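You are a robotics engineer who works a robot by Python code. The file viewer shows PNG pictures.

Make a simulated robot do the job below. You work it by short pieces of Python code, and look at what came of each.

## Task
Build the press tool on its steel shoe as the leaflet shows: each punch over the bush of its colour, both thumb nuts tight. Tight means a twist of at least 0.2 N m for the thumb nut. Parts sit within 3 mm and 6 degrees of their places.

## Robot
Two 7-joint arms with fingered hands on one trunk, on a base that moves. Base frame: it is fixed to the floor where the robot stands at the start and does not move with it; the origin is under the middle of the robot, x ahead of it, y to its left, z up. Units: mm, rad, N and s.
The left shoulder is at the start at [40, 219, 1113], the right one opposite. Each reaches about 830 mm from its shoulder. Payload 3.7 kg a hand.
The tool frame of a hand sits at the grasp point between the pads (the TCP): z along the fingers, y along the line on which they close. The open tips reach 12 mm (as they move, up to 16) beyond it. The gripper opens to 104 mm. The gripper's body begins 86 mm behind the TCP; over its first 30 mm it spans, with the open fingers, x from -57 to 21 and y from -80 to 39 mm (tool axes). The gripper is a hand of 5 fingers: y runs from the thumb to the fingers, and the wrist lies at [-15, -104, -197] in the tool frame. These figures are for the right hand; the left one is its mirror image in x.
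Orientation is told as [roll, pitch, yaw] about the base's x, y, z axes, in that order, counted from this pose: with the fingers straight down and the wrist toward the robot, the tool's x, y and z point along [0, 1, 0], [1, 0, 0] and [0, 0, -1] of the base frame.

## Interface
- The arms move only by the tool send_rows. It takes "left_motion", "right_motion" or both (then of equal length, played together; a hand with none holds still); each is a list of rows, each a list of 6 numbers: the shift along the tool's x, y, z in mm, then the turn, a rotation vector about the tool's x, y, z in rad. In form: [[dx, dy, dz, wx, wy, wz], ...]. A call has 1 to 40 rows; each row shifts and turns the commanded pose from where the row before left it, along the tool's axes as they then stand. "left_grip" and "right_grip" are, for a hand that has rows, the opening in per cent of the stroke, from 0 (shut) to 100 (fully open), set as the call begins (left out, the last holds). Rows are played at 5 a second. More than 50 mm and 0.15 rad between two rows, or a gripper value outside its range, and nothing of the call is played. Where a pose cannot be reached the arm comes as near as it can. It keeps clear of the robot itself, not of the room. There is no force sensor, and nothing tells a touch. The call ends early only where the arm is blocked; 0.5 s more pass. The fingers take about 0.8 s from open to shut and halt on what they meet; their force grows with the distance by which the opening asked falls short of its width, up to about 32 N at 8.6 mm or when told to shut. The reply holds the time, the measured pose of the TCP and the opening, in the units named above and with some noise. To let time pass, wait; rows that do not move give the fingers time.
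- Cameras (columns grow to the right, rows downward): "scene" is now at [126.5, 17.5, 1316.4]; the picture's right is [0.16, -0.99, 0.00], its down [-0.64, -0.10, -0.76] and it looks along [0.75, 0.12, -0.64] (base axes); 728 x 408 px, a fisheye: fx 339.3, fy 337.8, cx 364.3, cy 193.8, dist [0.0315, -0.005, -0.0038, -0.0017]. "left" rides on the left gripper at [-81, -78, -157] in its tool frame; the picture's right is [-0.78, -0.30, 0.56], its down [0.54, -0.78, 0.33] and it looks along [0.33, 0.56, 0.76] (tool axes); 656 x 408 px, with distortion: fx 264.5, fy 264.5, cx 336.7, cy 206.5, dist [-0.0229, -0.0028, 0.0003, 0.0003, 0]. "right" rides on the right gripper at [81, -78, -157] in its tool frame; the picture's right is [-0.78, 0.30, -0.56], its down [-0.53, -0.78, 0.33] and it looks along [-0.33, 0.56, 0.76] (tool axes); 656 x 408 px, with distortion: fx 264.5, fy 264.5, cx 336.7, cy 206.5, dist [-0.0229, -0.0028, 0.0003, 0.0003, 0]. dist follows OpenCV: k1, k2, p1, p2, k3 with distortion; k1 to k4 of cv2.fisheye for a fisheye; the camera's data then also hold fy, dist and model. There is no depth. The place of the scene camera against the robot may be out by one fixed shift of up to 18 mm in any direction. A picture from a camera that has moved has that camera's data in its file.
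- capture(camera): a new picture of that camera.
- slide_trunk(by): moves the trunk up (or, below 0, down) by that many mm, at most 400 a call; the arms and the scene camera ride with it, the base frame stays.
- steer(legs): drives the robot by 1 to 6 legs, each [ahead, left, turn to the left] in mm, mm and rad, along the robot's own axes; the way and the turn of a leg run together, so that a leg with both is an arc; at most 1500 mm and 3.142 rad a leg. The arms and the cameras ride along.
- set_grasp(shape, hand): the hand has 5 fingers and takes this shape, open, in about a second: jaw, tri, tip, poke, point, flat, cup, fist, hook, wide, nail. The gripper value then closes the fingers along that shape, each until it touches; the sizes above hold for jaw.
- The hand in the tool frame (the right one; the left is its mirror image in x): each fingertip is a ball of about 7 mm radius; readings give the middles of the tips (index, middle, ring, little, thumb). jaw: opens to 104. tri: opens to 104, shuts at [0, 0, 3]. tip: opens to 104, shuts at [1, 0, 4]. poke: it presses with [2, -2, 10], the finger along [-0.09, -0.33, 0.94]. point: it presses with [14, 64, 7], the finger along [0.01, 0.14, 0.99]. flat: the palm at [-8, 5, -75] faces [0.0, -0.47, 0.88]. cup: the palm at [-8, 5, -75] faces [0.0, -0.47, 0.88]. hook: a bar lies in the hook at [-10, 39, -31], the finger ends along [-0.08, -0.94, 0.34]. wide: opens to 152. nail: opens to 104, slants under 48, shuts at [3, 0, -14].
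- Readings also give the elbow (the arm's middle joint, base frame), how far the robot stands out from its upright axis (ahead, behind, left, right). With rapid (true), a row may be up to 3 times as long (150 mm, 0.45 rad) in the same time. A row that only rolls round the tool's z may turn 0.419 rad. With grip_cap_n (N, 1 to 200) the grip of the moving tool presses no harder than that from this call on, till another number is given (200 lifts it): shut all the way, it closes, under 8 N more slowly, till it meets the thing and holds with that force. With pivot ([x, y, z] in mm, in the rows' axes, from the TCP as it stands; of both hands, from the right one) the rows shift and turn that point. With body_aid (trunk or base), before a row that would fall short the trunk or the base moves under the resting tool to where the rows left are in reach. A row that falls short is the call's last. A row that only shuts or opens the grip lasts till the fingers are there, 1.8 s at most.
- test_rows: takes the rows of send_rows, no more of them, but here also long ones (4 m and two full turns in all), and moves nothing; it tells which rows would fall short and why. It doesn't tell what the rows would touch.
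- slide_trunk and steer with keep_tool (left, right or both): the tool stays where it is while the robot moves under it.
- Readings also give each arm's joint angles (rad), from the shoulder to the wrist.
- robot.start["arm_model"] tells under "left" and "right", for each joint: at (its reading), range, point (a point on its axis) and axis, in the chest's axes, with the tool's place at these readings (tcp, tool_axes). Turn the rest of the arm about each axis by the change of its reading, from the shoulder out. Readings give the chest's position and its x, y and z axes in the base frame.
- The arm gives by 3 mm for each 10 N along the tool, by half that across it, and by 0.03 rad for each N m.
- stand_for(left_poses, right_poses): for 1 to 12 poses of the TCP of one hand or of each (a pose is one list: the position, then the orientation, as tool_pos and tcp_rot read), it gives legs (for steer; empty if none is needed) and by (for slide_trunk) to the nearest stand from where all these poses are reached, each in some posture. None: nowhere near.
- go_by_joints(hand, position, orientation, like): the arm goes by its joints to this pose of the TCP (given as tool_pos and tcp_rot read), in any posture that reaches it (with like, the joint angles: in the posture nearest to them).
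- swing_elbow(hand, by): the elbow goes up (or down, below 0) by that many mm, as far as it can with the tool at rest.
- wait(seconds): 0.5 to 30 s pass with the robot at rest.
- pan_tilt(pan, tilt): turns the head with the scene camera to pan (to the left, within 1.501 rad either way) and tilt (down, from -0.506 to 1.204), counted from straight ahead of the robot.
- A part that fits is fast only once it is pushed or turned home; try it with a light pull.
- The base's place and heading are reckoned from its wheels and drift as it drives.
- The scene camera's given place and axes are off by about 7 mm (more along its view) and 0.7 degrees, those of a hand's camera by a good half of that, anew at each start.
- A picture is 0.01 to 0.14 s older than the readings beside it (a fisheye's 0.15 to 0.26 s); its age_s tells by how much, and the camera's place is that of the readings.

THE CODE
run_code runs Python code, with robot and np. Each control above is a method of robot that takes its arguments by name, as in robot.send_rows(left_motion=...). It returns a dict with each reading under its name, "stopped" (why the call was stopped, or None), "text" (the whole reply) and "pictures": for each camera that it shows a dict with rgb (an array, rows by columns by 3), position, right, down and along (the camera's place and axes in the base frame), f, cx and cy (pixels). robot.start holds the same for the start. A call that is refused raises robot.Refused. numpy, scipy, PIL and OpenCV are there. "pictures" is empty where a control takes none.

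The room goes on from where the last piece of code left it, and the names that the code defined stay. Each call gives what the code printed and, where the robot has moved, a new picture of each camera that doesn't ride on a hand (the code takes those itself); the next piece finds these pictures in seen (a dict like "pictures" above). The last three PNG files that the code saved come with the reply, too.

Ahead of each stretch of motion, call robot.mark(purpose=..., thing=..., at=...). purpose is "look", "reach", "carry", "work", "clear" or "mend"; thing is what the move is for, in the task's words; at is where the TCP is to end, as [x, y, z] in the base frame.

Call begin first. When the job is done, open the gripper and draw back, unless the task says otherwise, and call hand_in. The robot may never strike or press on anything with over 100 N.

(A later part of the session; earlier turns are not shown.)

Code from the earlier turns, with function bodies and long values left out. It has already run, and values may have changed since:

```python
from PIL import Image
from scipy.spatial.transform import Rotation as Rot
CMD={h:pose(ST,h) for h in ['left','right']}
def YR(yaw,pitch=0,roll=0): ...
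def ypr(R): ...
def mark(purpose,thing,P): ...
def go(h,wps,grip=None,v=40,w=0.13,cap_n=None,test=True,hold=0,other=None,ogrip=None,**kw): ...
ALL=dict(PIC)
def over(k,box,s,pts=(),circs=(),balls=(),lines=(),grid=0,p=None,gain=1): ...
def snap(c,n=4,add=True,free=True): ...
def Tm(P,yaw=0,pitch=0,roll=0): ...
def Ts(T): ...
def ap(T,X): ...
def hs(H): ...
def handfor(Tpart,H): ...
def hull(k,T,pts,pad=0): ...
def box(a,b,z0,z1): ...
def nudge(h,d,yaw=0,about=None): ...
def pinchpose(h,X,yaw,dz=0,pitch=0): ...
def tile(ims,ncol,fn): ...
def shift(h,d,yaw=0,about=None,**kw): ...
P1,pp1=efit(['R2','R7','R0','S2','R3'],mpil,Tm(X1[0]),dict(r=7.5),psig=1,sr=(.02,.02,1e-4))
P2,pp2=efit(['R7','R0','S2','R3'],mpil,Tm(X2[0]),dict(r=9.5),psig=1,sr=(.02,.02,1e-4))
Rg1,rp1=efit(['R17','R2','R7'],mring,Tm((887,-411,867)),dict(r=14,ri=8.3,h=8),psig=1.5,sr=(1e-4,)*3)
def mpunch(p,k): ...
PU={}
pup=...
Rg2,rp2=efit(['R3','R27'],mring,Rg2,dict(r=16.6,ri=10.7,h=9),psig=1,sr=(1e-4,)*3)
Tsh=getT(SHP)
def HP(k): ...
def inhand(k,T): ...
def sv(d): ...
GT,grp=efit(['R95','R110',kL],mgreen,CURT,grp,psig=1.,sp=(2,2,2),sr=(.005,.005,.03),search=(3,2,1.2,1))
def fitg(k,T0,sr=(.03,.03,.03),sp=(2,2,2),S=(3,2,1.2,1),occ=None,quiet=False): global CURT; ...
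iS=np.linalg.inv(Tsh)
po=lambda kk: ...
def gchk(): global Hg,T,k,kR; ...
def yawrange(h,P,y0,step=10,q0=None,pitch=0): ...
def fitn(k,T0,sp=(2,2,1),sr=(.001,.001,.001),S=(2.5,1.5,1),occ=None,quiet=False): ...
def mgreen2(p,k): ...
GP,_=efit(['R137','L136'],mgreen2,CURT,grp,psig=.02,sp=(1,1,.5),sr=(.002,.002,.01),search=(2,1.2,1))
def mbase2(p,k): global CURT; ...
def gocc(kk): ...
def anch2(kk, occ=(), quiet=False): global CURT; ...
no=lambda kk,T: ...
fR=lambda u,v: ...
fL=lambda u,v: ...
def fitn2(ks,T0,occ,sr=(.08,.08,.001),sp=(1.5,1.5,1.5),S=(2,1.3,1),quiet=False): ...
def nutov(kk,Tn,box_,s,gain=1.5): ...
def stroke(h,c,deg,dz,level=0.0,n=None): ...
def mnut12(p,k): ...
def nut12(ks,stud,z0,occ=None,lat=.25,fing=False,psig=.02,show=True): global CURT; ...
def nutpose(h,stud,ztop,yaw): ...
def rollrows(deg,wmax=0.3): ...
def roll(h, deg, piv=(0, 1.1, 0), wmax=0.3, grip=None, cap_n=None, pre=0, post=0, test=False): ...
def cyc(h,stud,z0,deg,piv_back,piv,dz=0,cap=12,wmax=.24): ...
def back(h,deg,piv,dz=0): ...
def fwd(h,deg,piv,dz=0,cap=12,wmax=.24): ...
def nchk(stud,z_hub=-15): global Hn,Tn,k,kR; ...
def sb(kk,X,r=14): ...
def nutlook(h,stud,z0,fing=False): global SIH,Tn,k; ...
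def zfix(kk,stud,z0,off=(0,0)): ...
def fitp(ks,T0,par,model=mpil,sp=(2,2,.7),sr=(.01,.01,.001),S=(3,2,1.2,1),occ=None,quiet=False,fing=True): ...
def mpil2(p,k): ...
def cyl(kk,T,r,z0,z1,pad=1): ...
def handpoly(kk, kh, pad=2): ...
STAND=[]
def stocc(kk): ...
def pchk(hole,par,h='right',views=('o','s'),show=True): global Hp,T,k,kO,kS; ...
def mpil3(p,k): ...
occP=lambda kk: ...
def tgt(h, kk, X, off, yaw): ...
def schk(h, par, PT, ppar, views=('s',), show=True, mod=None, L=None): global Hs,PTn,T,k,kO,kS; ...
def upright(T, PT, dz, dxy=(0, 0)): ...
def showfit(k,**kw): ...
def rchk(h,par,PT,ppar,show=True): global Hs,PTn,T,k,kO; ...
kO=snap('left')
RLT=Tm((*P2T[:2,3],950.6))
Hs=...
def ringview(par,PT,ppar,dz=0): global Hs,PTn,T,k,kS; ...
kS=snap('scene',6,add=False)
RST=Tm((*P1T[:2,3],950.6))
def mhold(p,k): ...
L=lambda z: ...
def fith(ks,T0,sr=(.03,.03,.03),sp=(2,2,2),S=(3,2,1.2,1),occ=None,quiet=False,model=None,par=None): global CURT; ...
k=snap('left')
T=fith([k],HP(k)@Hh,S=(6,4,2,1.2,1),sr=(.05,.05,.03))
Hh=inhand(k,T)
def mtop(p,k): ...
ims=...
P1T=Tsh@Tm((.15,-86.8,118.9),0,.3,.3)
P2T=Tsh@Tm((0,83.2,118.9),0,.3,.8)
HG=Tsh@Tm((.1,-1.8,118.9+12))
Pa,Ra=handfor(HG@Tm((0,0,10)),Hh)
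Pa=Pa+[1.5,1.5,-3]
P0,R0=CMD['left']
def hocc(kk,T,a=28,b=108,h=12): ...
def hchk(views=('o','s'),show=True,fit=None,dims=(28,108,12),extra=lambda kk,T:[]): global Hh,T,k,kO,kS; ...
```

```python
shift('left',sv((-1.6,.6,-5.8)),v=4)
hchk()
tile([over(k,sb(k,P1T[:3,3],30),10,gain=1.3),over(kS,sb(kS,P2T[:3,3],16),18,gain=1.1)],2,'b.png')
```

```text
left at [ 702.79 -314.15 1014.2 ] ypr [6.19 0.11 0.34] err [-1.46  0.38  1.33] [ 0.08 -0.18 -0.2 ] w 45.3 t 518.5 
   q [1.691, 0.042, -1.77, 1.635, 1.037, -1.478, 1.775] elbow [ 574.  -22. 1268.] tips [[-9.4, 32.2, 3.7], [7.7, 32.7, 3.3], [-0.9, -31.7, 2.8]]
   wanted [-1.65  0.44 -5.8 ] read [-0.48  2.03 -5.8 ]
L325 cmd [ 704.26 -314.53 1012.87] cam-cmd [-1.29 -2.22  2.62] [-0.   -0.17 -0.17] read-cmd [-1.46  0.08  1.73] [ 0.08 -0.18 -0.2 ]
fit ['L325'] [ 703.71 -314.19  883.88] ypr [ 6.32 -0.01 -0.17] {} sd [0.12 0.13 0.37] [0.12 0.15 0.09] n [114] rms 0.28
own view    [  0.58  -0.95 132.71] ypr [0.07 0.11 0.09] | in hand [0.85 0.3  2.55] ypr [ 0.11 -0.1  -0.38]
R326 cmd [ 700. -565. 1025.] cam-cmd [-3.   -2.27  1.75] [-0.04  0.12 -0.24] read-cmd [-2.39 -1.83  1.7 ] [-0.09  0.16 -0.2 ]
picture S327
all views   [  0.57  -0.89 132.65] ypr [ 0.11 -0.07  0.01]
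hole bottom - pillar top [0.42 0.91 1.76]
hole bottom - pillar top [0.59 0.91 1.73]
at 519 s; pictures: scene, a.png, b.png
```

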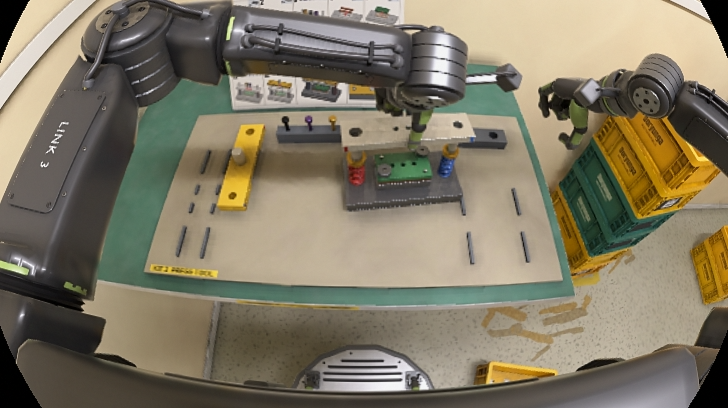

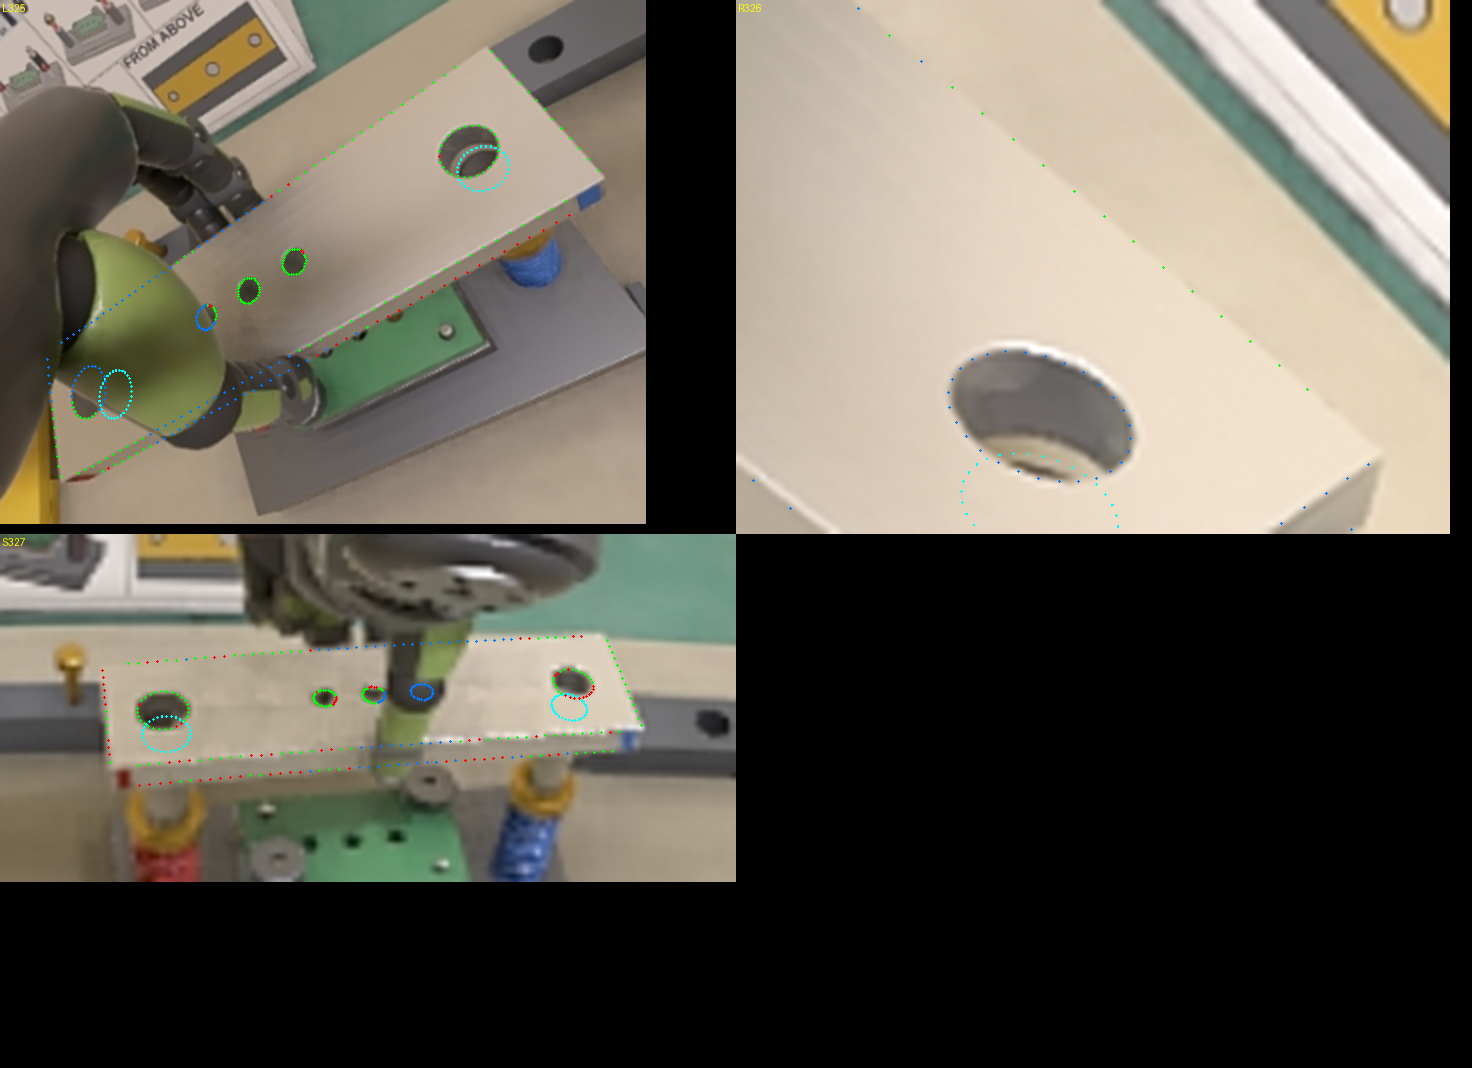

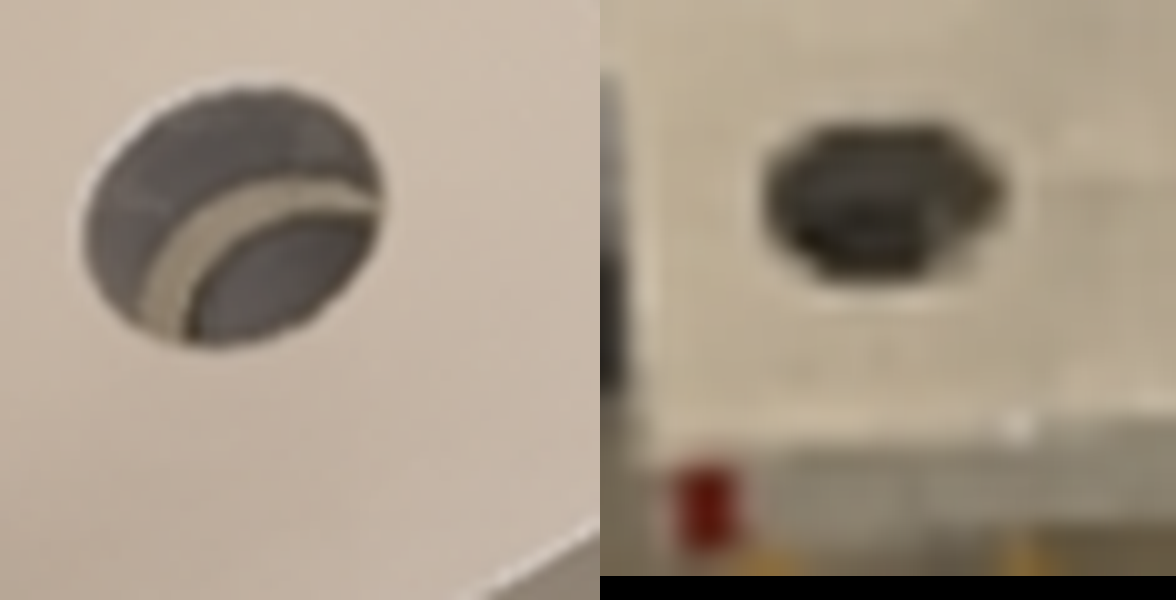

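```python
go('left',[nudge('left',sv((-.4,-.9,-.8))),nudge('left',sv((-.4,-.9,-7)))],v=2,test=False)
hchk(views=('s',),show=False)
tile([over(k,sb(k,P1T[:3,3],30),10,gain=1.3),over(kS,sb(kS,P2T[:3,3],16),18,gain=1.1)],2,'b.png')
```

```text
left at [ 703.05 -316.19 1008.9 ] ypr [6.19 0.11 0.34] err [-0.9  -0.73  3.03] [ 0.08 -0.18 -0.2 ] w 45.3 t 520.0 
   q [1.681, 0.037, -1.777, 1.63, 1.026, -1.473, 1.78] elbow [ 576.  -23. 1267.] tips [[-9.4, 32.2, 3.7], [7.7, 32.7, 3.3], [-0.9, -31.7, 2.8]]
L328 cmd [ 703.95 -315.46 1005.87] cam-cmd [-0.42 -1.61  4.66] [ 0.06 -0.13 -0.18] read-cmd [-0.9  -1.03  3.43] [ 0.08 -0.18 -0.2 ]
fit ['L328'] [ 703.78 -314.11  883.15] ypr [ 6.45  0.04 -0.21] {} sd [0.12 0.14 0.42] [0.12 0.15 0.09] n [89] rms 0.28
own view    [  0.31  -2.22 127.46] ypr [-0.2   0.15  0.46] | in hand [0.83 0.28 2.55] ypr [-0.03 -0.03 -0.06]
picture S329
all views   [  0.38  -2.14 127.24] ypr [-0.13 -0.12  0.5 ]
hole bottom - pillar top [ 0.6  -0.24 -2.92]
hole bottom - pillar top [ 0.06 -0.24 -4.39]
at 520 s; pictures: scene, b.png
```

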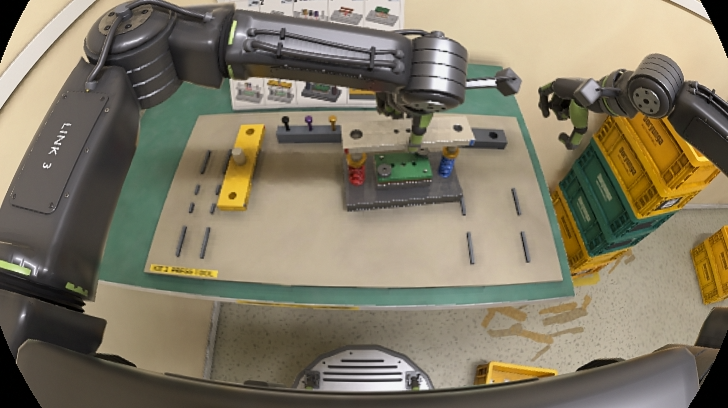

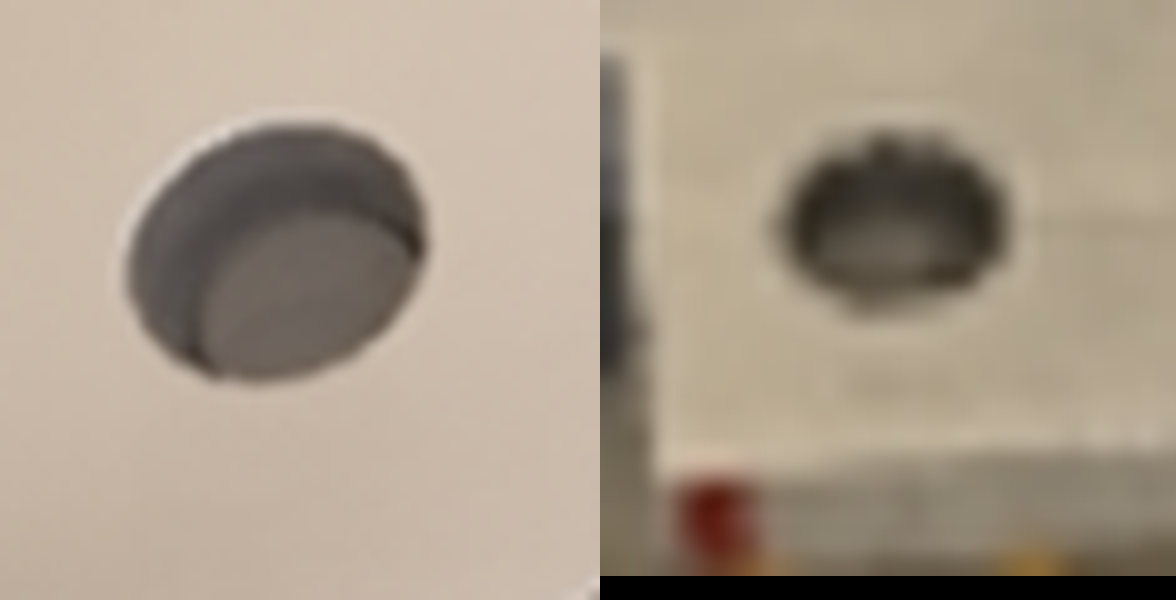

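```python
shift('left',sv((-.2,.2,-14)),v=4)
hchk(views=('s',),show=False)
tile([over(k,sb(k,P1T[:3,3],30),10,gain=1.3),over(kS,sb(kS,P2T[:3,3],16),18,gain=1.1)],2,'b.png')
```

```text
left at [ 701.97 -316.72  995.1 ] ypr [6.19 0.11 0.34] err [-1.76 -1.44  3.23] [ 0.08 -0.18 -0.2 ] w 45.3 t 521.2 
   q [1.655, 0.031, -1.792, 1.623, 1.0, -1.461, 1.791] elbow [ 577.  -25. 1260.] tips [[-9.4, 32.2, 3.7], [7.7, 32.7, 3.3], [-0.9, -31.7, 2.8]]
   wanted [ -0.22   0.18 -14.  ] read [ -1.08  -0.53 -13.8 ]
L330 cmd [ 703.73 -315.28  991.87] cam-cmd [-0.51 -2.79  3.33] [-0.05 -0.16 -0.18] read-cmd [-1.76 -1.74  3.63] [ 0.08 -0.18 -0.2 ]
fit ['L330'] [ 703.18 -313.88  882.66] ypr [ 6.56  0.01 -0.2 ] {} sd [0.12 0.14 0.44] [0.12 0.15 0.09] n [82] rms 0.30
own view    [  0.38  -2.77 113.69] ypr [-0.28  0.18  0.93] | in hand [0.79 0.24 2.57] ypr [-0.   -0.03  0.45]
picture S331
all views   [  0.4   -2.72 113.58] ypr [-0.24 -0.01  0.94]
hole bottom - pillar top [  0.75  -0.73 -15.93]
hole bottom - pillar top [ -0.09  -0.71 -18.72]
at 521 s; pictures: scene, b.png
```

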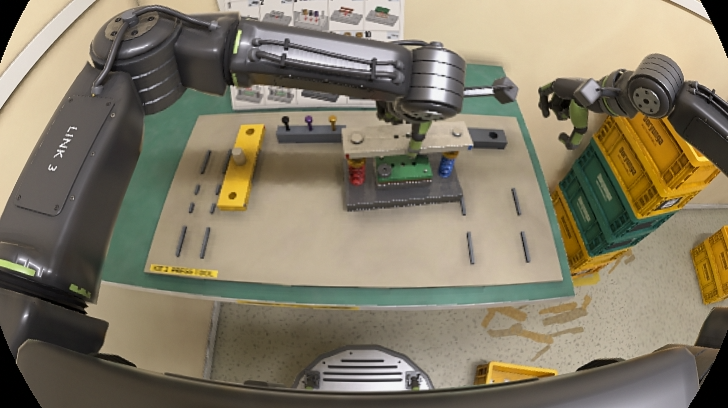

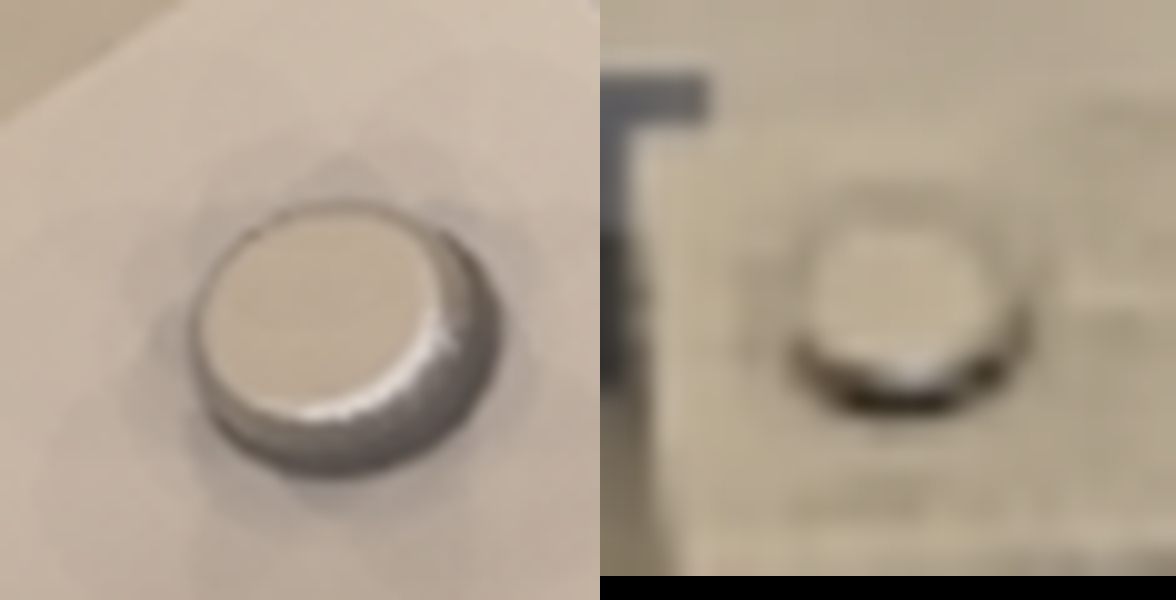

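```python
P0,R0=CMD['left']; R1=Rot.from_rotvec(np.radians(-.6)*Tsh[:3,0]).as_matrix()@R0
go('left',[(P0+sv((0,1.2,-10)),R1),(P0+sv((0,1.9,-32)),R1)],v=5,test=False)
hchk(views=('o','s'))
```

```text
left at [ 702.37 -313.87  964.2 ] ypr [ 6.07  0.23 -0.11] err [-1.17 -0.47  4.33] [ 0.21 -0.06 -0.31] w 45.3 t 523.1 
   q [1.604, 0.03, -1.841, 1.613, 0.946, -1.419, 1.826] elbow [ 581.  -27. 1241.] tips [[-9.4, 32.2, 3.7], [7.7, 32.7, 3.3], [-0.9, -31.7, 2.8]]
L332 cmd [ 703.54 -313.39  959.87] cam-cmd [-0.7  -2.34  4.56] [ 0.21 -0.06 -0.14] read-cmd [-1.17 -0.77  4.73] [ 0.21 -0.06 -0.31]
fit ['L332'] [ 702.68 -313.78  881.86] ypr [ 6.33  0.08 -0.24] {} sd [0.1  0.15 0.41] [0.14 0.15 0.08] n [74] rms 0.28
own view    [ 1.01 -0.58 83.46] ypr [-0.15  0.29  0.37] | in hand [0.82 0.22 2.89] ypr [-0.08  0.1   0.34]
R333 cmd [ 700. -565. 1025.] cam-cmd [-2.28 -2.91  2.2 ] [-0.17  0.05 -0.22] read-cmd [-2.9  -1.73  1.9 ] [-0.09  0.16 -0.2 ]
picture S334
all views   [ 0.27 -0.26 84.22] ypr [-0.2   0.17 -0.06]
hole bottom - pillar top [  0.53   1.53 -46.78]
hole bottom - pillar top [ -0.21   1.53 -46.59]
at 523 s; pictures: scene, a.png
```

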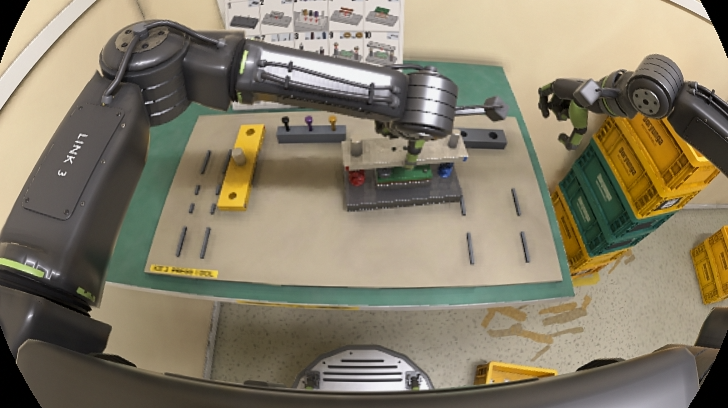

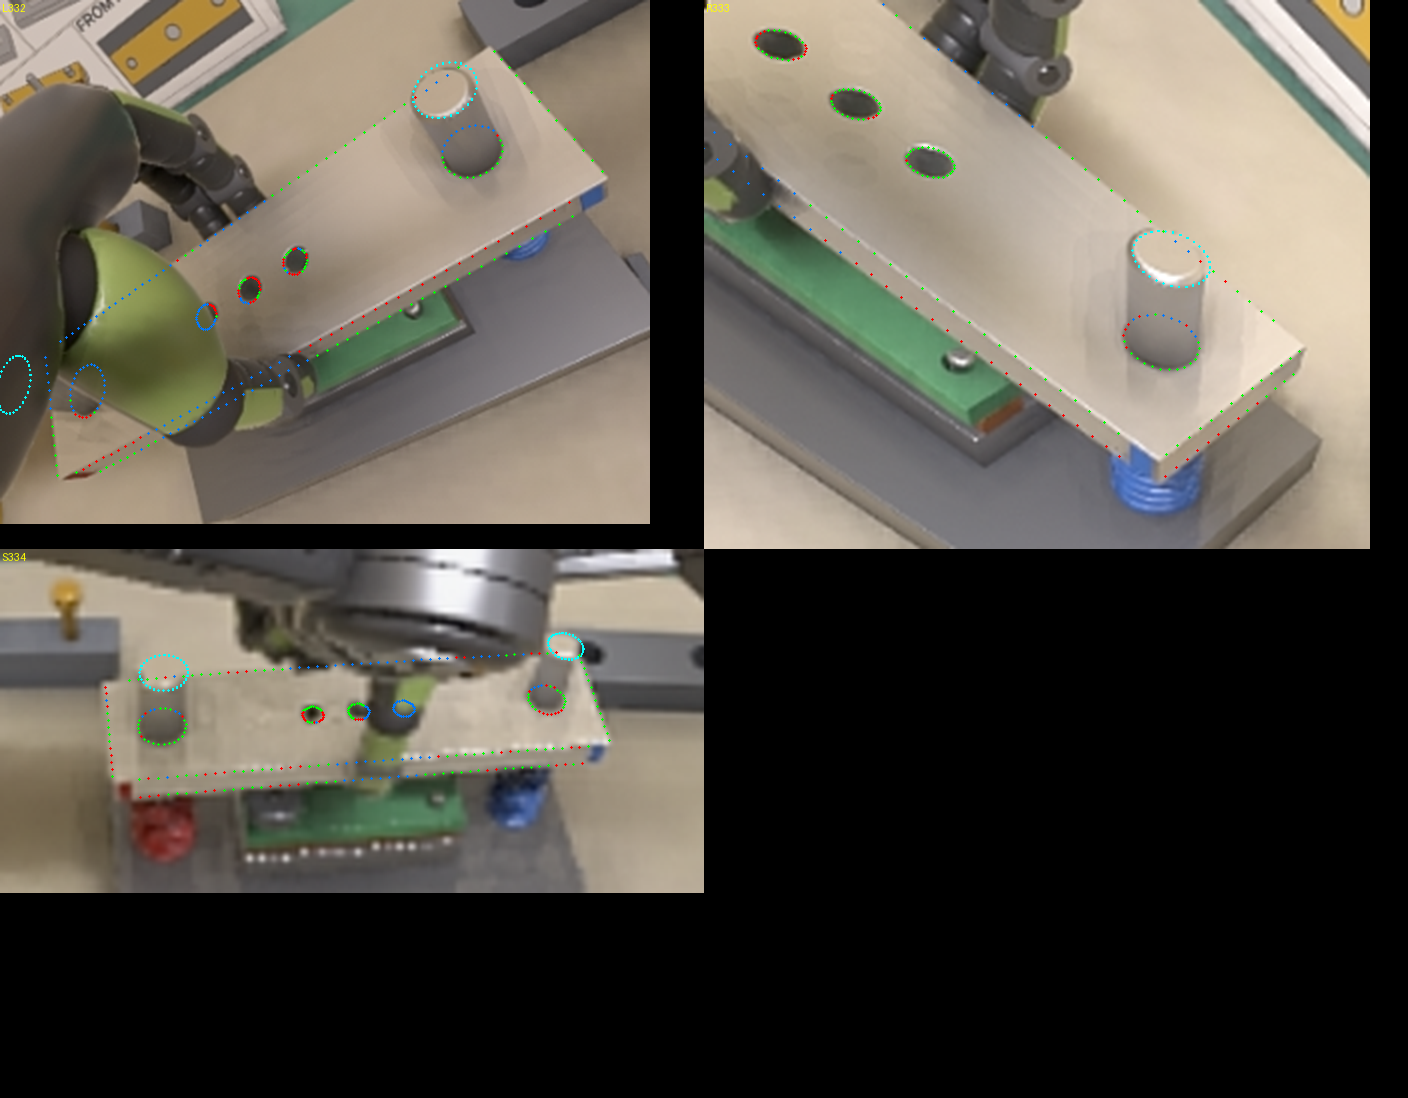

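```python
shift('left',(0,0,-4),v=2)
hchk(views=('o',),show=False)
```

```text
left at [ 703.05 -316.19  964.  ] ypr [ 6.07  0.17 -0.23] err [-0.49 -2.8   8.13] [ 0.1  -0.13 -0.31] w 45.7 t 523.8 
   q [1.6, 0.03, -1.841, 1.611, 0.941, -1.415, 1.826] elbow [ 577.  -23. 1238.] tips [[-9.4, 32.2, 3.7], [7.7, 32.7, 3.3], [-0.9, -31.7, 2.8]]
   wanted [ 0  0 -4] read [ 0.68 -2.32 -0.2 ]
L335 cmd [ 703.54 -313.39  955.87] cam-cmd [-0.29 -2.79  9.87] [ 0.1  -0.29 -0.18] read-cmd [-0.49 -3.1   8.53] [ 0.1  -0.13 -0.31]
fit ['L335'] [ 702.73 -314.49  880.98] ypr [ 6.31  0.06 -0.25] {} sd [0.1  0.14 0.39] [0.14 0.15 0.07] n [76] rms 0.27
own view    [ 1.2  -0.65 83.46] ypr [-0.19  0.54  0.33] | in hand [0.75 0.29 3.56] ypr [-0.13  0.41  0.35]
R336 cmd [ 700. -565. 1025.] cam-cmd [-2.28 -2.99  2.22] [-0.17  0.04 -0.22] read-cmd [-2.9  -1.73  1.9 ] [-0.09  0.16 -0.2 ]
all views   [ 0.97 -0.54 83.56] ypr [-0.27  1.41  0.06]
hole bottom - pillar top [  1.08   1.28 -47.25]
hole bottom - pillar top [  0.12   1.28 -47.43]
at 524 s; pictures: scene
```

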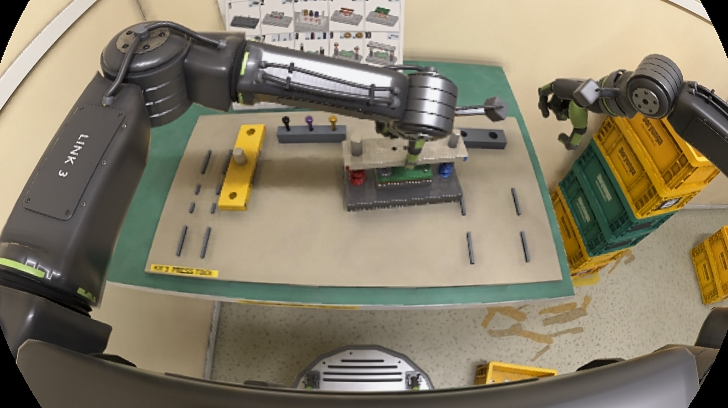

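```python
ims=[]
def mr2(p,k): return [('c',(0,0,0),p['r']),('c',(0,0,-p['h']),p['r'],'near')]
for nm,R_,pp,ks,PT in (('small',RST,rp1,['R317','S318'],P1T),('large',RLT,rp2,['L305','S318'],P2T)):
    occ={kk:[cyl(kk,PT,10,0,-48)] for kk in ks}
    best=[]
    for dz in (0,2,4):
        Tn=fitp(ks,R_@Tm((0,0,dz)),pp,model=mr2,sp=(1,1,3),sr=(.01,.01,.001),S=(3,2,1.2,1),fing=False,quiet=True,occ=occ); print(nm,dz,Ts(iS@Tn))
    ims+=[showfit(kk,size=420,gain=1.1,pad=25) for kk in ks]
tile(ims,4,'a.png')
```

```text
small 0 [  0.47 -86.48  69.54] ypr [-5.73 -0.17  0.33]
small 2 [  0.42 -86.52  69.79] ypr [-5.73 -0.12  0.3 ]
small 4 [  0.44 -86.52  69.99] ypr [-5.73  0.01  0.11]
large 0 [ 0.44 83.84 67.57] ypr [-5.73 -0.03 -0.18]
large 2 [-0.4  84.11 68.28] ypr [-5.73  0.1  -0.47]
large 4 [-0.45 84.11 68.32] ypr [-5.73  0.09 -0.45]
at 524 s; pictures: a.png
```

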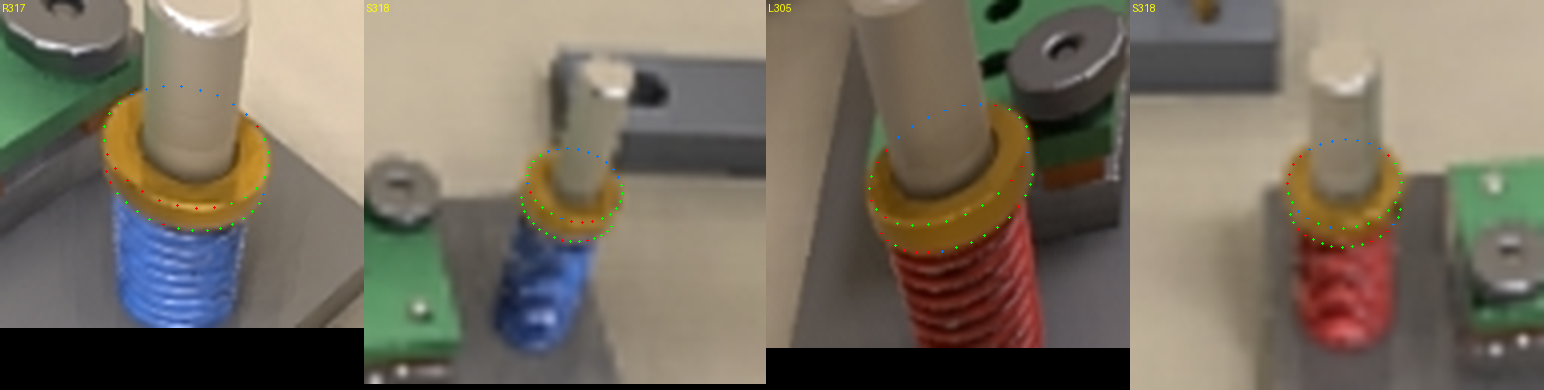

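```python
P0,R0=CMD['left']
mark('clear','punch holder plate',P0+[0,0,65])
go('left',[(P0+[0,0,4],R0)],test=False)
go('left',[(P0+[0,0,5],R0)],grip=70,hold=2,test=False)
print(PU, grp)
Pl,Rl=pinchpose('left',(825.2,-128.3,950),0)
mark('reach','purple punch',Pl)
go('left',[(P0+[0,0,45],R0),((735,-280,1030),YR(4)),((800,-170,1010),YR(1)),(Pl,Rl)],v=35,grip=None)
kL=snap('left'); kR=snap('right'); kS=snap('scene',6,add=False)
tile([Image.fromarray(ALL[x]['rgb']).resize((984,612)) for x in (kL,kR)],1,'a.png')
```

```text
left at [ 703.05 -316.19  964.4 ] ypr [ 6.07  0.34 -0.11] err [-0.49 -2.8   4.53] [ 0.2   0.05 -0.31] w 45.8 t 524.2 
   q [1.602, 0.031, -1.84, 1.611, 0.944, -1.417, 1.822] elbow [ 577.  -23. 1238.] tips [[-9.4, 32.2, 3.7], [7.7, 32.7, 3.3], [-0.9, -31.7, 2.8]]
left at [ 701.55 -313.21  964.1 ] ypr [ 6.19  0.34 -0.11] err [-1.99  0.18  3.23] [ 0.2   0.05 -0.2 ] w 72.6 t 525.3 
   q [1.6, 0.031, -1.841, 1.613, 0.942, -1.419, 1.824] elbow [ 575.  -23. 1240.] tips [[-9.8, 43.7, 4.1], [7.7, 43.8, 3.7], [-0.5, -44.7, 3.3]]
{'K': array([[  1.  ,  -0.  ,   0.  , 825.79],
       [ -0.  ,   1.  ,   0.  , -78.59],
       [ -0.  ,  -0.  ,   1.  , 922.54],
       [  0.  ,   0.  ,   0.  ,   1.  ]]), 'P': array([[   1.  ,    0.  ,    0.  ,  825.42],
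       [   0.  ,    1.  ,   -0.  , -128.3 ],
       [  -0.  ,    0.  ,    1.  ,  922.28],
       [   0.  ,    0.  ,    0.  ,    1.  ]]), 'G': array([[   1.  ,   -0.  ,   -0.  ,  824.86],
       [  -0.  ,    1.  ,   -0.  , -178.38],
       [   0.  ,    0.  ,    1.  ,  921.79],
       [   0.  ,    0.  ,    0.  ,    1.  ]])} {'a': np.float64(28.980764887038433), 'b': np.float64(50.04163580680688), 'h': np.float64(9.380356315434275), 'r': np.float64(3.5927005921497246), 'r2': np.float64(4.629263323152095)}
left at [ 823.5  -129.63  953.2 ] ypr [ 0.23 -0.06  0.11] err [-1.4  -2.03  3.2 ] [ 0.11 -0.06  0.23] w 70.9 t 528.4 
   q [1.58, 0.476, -1.859, 1.489, 0.951, -1.012, 1.285] elbow [ 552.  112. 1234.] tips [[-7.9, 42.0, 4.1], [8.3, 42.7, 3.8], [0.1, -42.9, 2.0]]
L337 cmd [ 824.9 -127.6  950. ] cam-cmd [-1.37 -2.33  3.98] [ 0.18 -0.02  0.16] read-cmd [-1.4  -2.33  3.6 ] [ 0.11 -0.06  0.23]
R338 cmd [ 700. -565. 1025.] cam-cmd [-1.92 -2.96  2.08] [-0.17  0.07 -0.22] read-cmd [-2.54 -1.66  1.7 ] [-0.09  0.16 -0.2 ]
picture S339
at 528 s; pictures: scene, a.png
```

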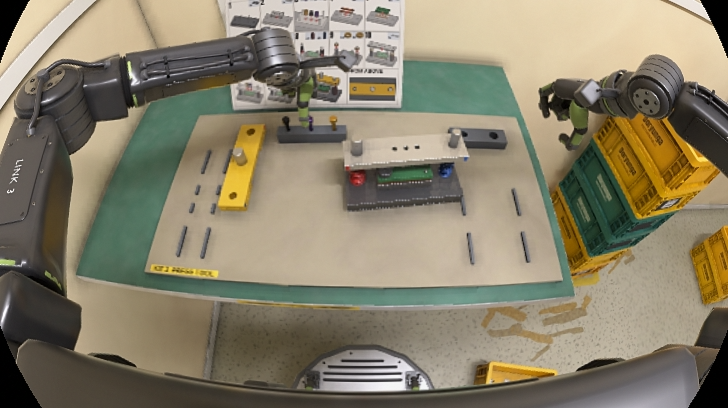

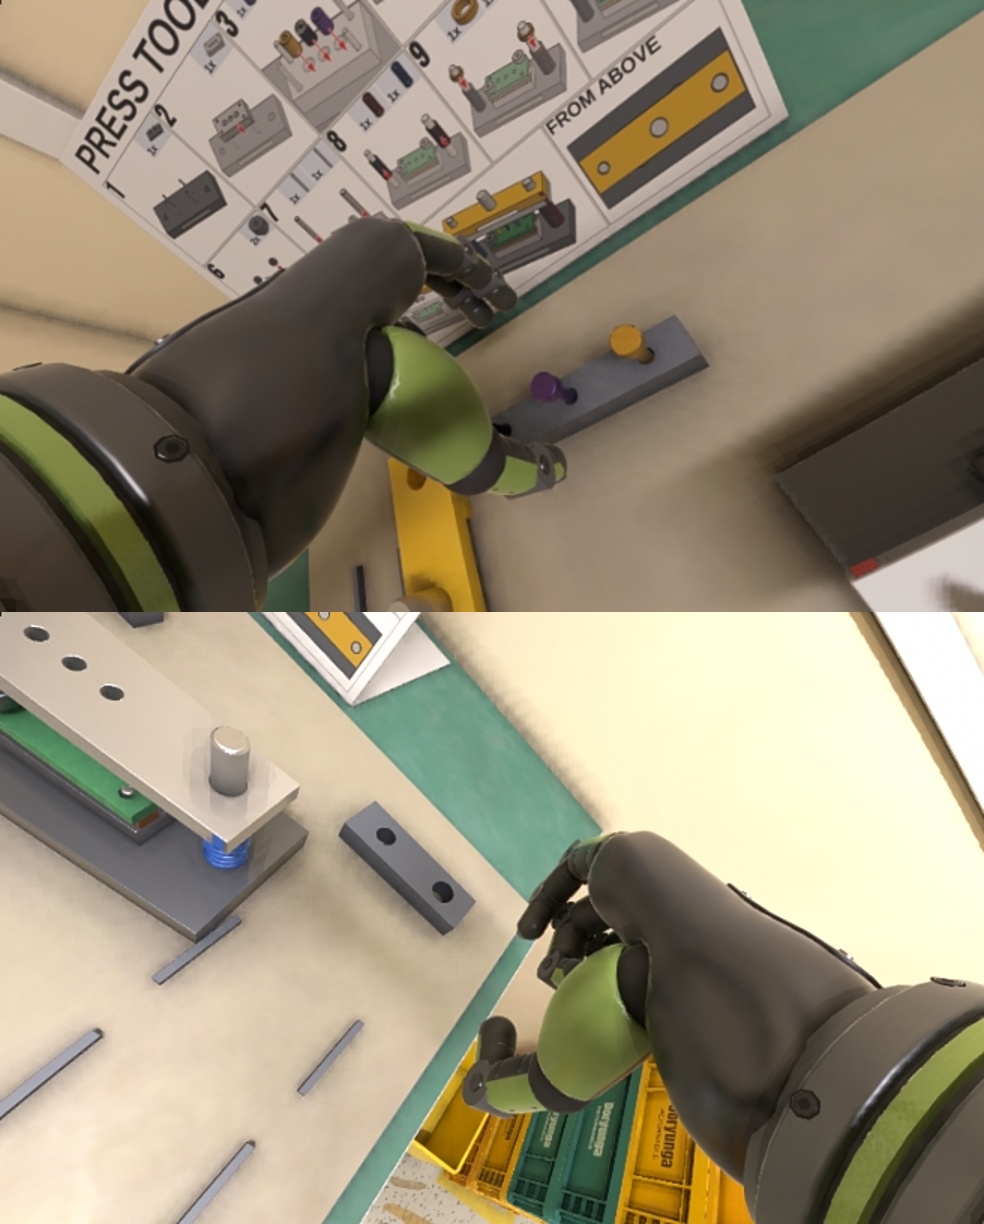

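```python
HT=Tsh@Tm((.5,-.5,82.5))
for kk in (kR,kS): anch2(kk,[hocc(kk,HT)]+stocc(kk))
occ={kk:[cyl(kk,P1T,9,1,-36),cyl(kk,P2T,11,1,-36)] for kk in (kR,kS)}
HT=fith([kR,kS],HT,occ=occ,quiet=True); print(Ts(iS@HT),'green',Ts(iS@GP))
ims=[showfit(kk,size=700,gain=1.) for kk in (kR,kS)]
T=fitp([kL],PU['P'],pup,model=mpunch,sp=(3,3,.5),sr=(.03,.03,.001),S=(4,2.5,1.5,1)); print(hs(inhand(kL,T))); TP=T
ims.append(showfit(kL,size=500,gain=1.4)); tile(ims,3,'a.png')
```

```text
fit ['R338'] [ 703.49 -312.61  883.16] ypr [ 6.   -0.13 -0.08] {} sd [0.25 0.24 0.72] [0.16 0.15 0.11] n [75] rms 0.20
fit ['S339'] [ 703.48 -313.05  883.32] ypr [ 5.71 -0.01 -0.03] {} sd [0.71 0.34 1.02] [0.16 0.17 0.18] n [89] rms 0.30
[-0.03 -0.13 84.18] ypr [0.09 0.12 0.3 ] green [ 0.25 -0.59 36.01] ypr [-0.46  0.01 -0.04]
fit ['L337'] [ 823.94 -128.12  922.32] ypr [-0.   -0.23  0.8 ] {'r': 7.63, 'h': 7.47, 'rs': 3.85} sd [0.24 0.22 0.48] [0.87 0.93 0.06] n [58] rms 0.22
[ -0.21   0.72 -29.75] ypr [-0.11 -0.21  0.72]
at 528 s; pictures: a.png
```

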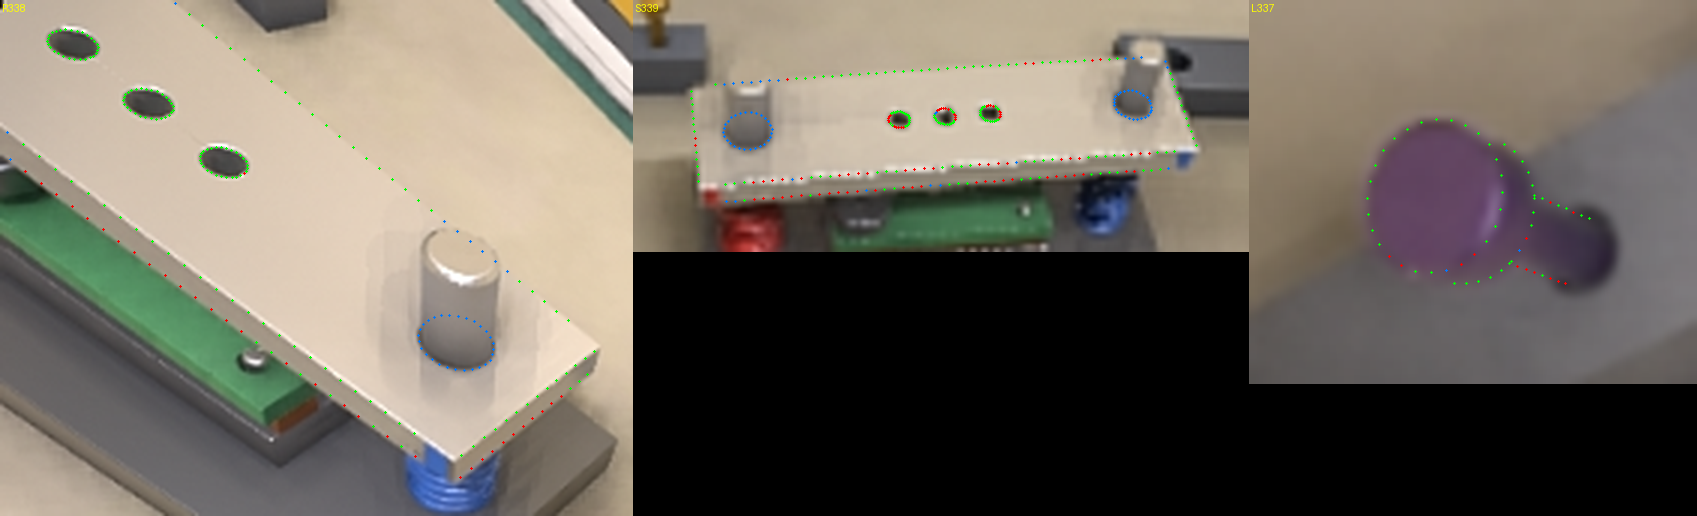

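```python
ims=[]
X=ap(HT,(-28,-100,-8))
ls=[(ap(HT,(-27.8,-107.6,z)),ap(HT,(-27.8,-70,z))) for z in (0,-12,-14)]+[(ap(HT,(-27.8,-107.6,z)),ap(HT,(27.8,-107.6,z))) for z in (0,-12,-14)]
ims.append(over(kR,sb(kR,X,30),14,gain=1.,lines=ls))
T2=HP('L328')@inhand('L328',HP('L328')@Hh); T2=fith(['L328'],T2,quiet=True)
ls=[(ap(T2,(-27.8,-107.6,z)),ap(T2,(-27.8,-70,z))) for z in (0,-12,-14)]
ims.append(over('L328',sb('L328',ap(T2,(-28,-92,-6)),28),14,gain=1.2,lines=ls))
tile(ims,2,'a.png')
```

```text
at 528 s; pictures: a.png
```

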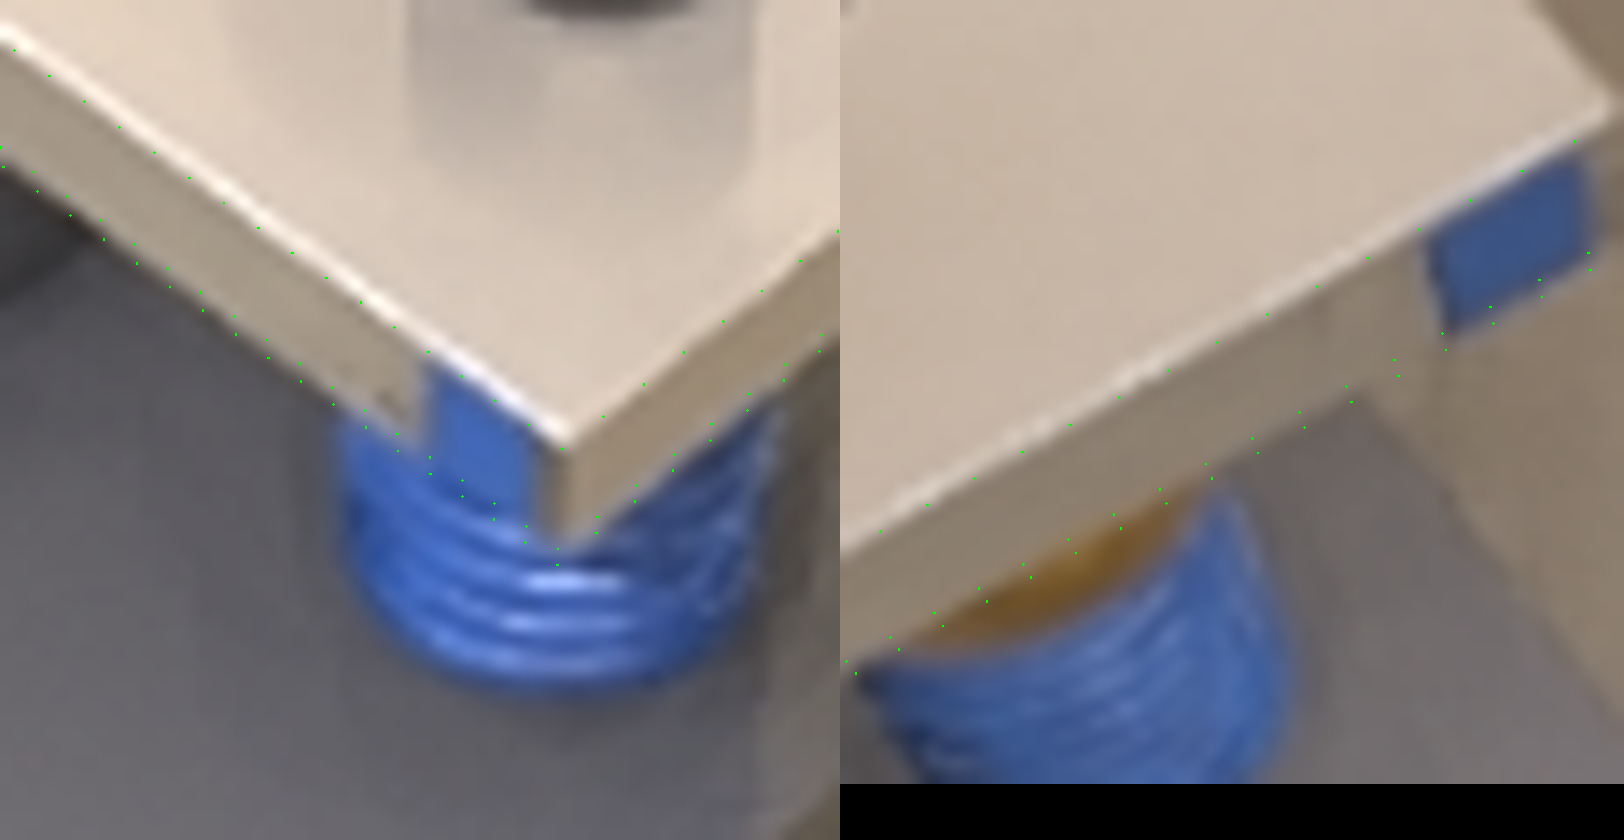

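```python
def pick_punch(kk,T0,name,yaw=0):
    global k,T,Hs
    Pg,Rg=tgt('left',kk,T0[:3,3],(1.8,-.7,.5),yaw)
    mark('reach',name,Pg)
    go('left',[(Pg+[0,0,12],Rg),(Pg,Rg)],v=11,grip=28)
    k=snap('left'); T=fitp([k],T0,pup,model=mpunch,sp=(2,2,.4),sr=(.02,.02,.001)); Hs=inhand(k,T); print(hs(Hs))
    tile([showfit(k,size=600,gain=1.4,pad=30)],1,'a.png')
pick_punch(kL,TP,'purple punch')
```

```text
left at [ 822.71 -127.05  921.6 ] ypr [-0.28  0.17  0.4 ] err [-0.19 -0.91  1.85] [ 0.4   0.17 -0.29] w 29.1 t 529.5 
   q [1.518, 0.471, -1.869, 1.464, 0.897, -0.972, 1.3] elbow [ 550.  110. 1213.] tips [[-7.9, 20.5, 3.8], [7.8, 20.2, 4.8], [-0.1, -21.5, 2.6]]
L340 cmd [ 822.9  -126.14  919.75] cam-cmd [-0.26 -1.91  2.22] [ 0.25  0.14 -0.25] read-cmd [-0.19 -1.21  2.25] [ 0.4   0.17 -0.29]
fit ['L340'] [ 824.31 -128.63  922.39] ypr [0.   0.43 2.26] {'r': 7.63, 'h': 7.47, 'rs': 3.85} sd [0.24 0.2  0.38] [0.67 0.77 0.06] n [58] rms 0.22
[ 1.53 -1.64  1.42] ypr [0.15 0.35 2.07]
at 529 s; pictures: scene, a.png
```

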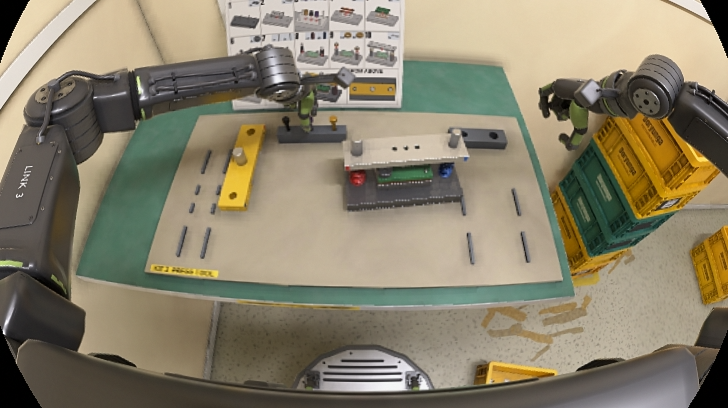

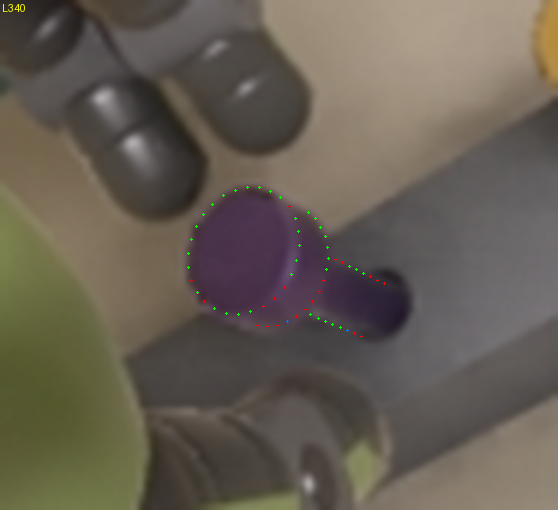

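```python
go('left',[nudge('left',(0,-.8,.5))],grip=0,cap_n=6,hold=5,test=False)
k=snap('left'); T=fitp([k],T,pup,model=mpunch,sp=(2,2,.3),sr=(.04,.04,.001)); Hs=inhand(k,T); print(hs(Hs)); ims=[showfit(k,size=600,gain=1.4,pad=30)]
mark('carry','purple punch',(703,-294,1030))
go('left',[nudge('left',(0,0,45))],v=12,test=False)
k=snap('left'); T=HP(k)@Hs
ims.append(over(k,sb(k,ap(T,(0,0,-25)),45),7,gain=1.5,circs=[(ap(T,(0,0,-z)),3.85) for z in (30,50,60,70)])); tile(ims,2,'a.png')
```

```text
left at [ 822.21 -128.57  921.4 ] ypr [-0.28  0.17  0.4 ] err [-0.69 -1.63  1.15] [ 0.4   0.17 -0.29] w 8.0 t 531.8 
   q [1.517, 0.469, -1.868, 1.461, 0.895, -0.972, 1.3] elbow [ 547.  111. 1217.] tips [[-8.5, 11.1, 3.6], [8.5, 8.2, 3.7], [-0.7, -13.2, 3.5]]
L341 cmd [ 822.9  -126.94  920.25] cam-cmd [ 0.3  -2.12  1.16] [ 0.18  0.11 -0.23] read-cmd [-0.69 -1.93  1.55] [ 0.4   0.17 -0.29]
fit ['L341'] [ 822.99 -129.19  922.37] ypr [-0.01  0.41  0.62] {'r': 7.63, 'h': 7.47, 'rs': 3.85} sd [0.36 0.25 0.3 ] [1.29 1.76 0.06] n [19] rms 0.21
[ 0.22 -1.14  1.37] ypr [0.13 0.33 0.45]
left at [ 824.07 -127.7   966.4 ] ypr [-0.28  0.17  0.4 ] err [ 1.17 -0.76  1.15] [ 0.4   0.17 -0.29] w 7.4 t 533.3 
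   q [1.606, 0.49, -1.85, 1.506, 0.983, -1.026, 1.258] elbow [ 550.  115. 1240.] tips [[-8.5, 11.1, 3.6], [8.5, 7.9, 4.1], [0.3, -14.6, 3.4]]
L342 cmd [ 822.9  -126.94  965.25] cam-cmd [ 0.95 -1.57  2.35] [ 0.22  0.01 -0.16] read-cmd [ 1.17 -1.06  1.55] [ 0.4   0.17 -0.29]
at 533 s; pictures: scene, a.png
```

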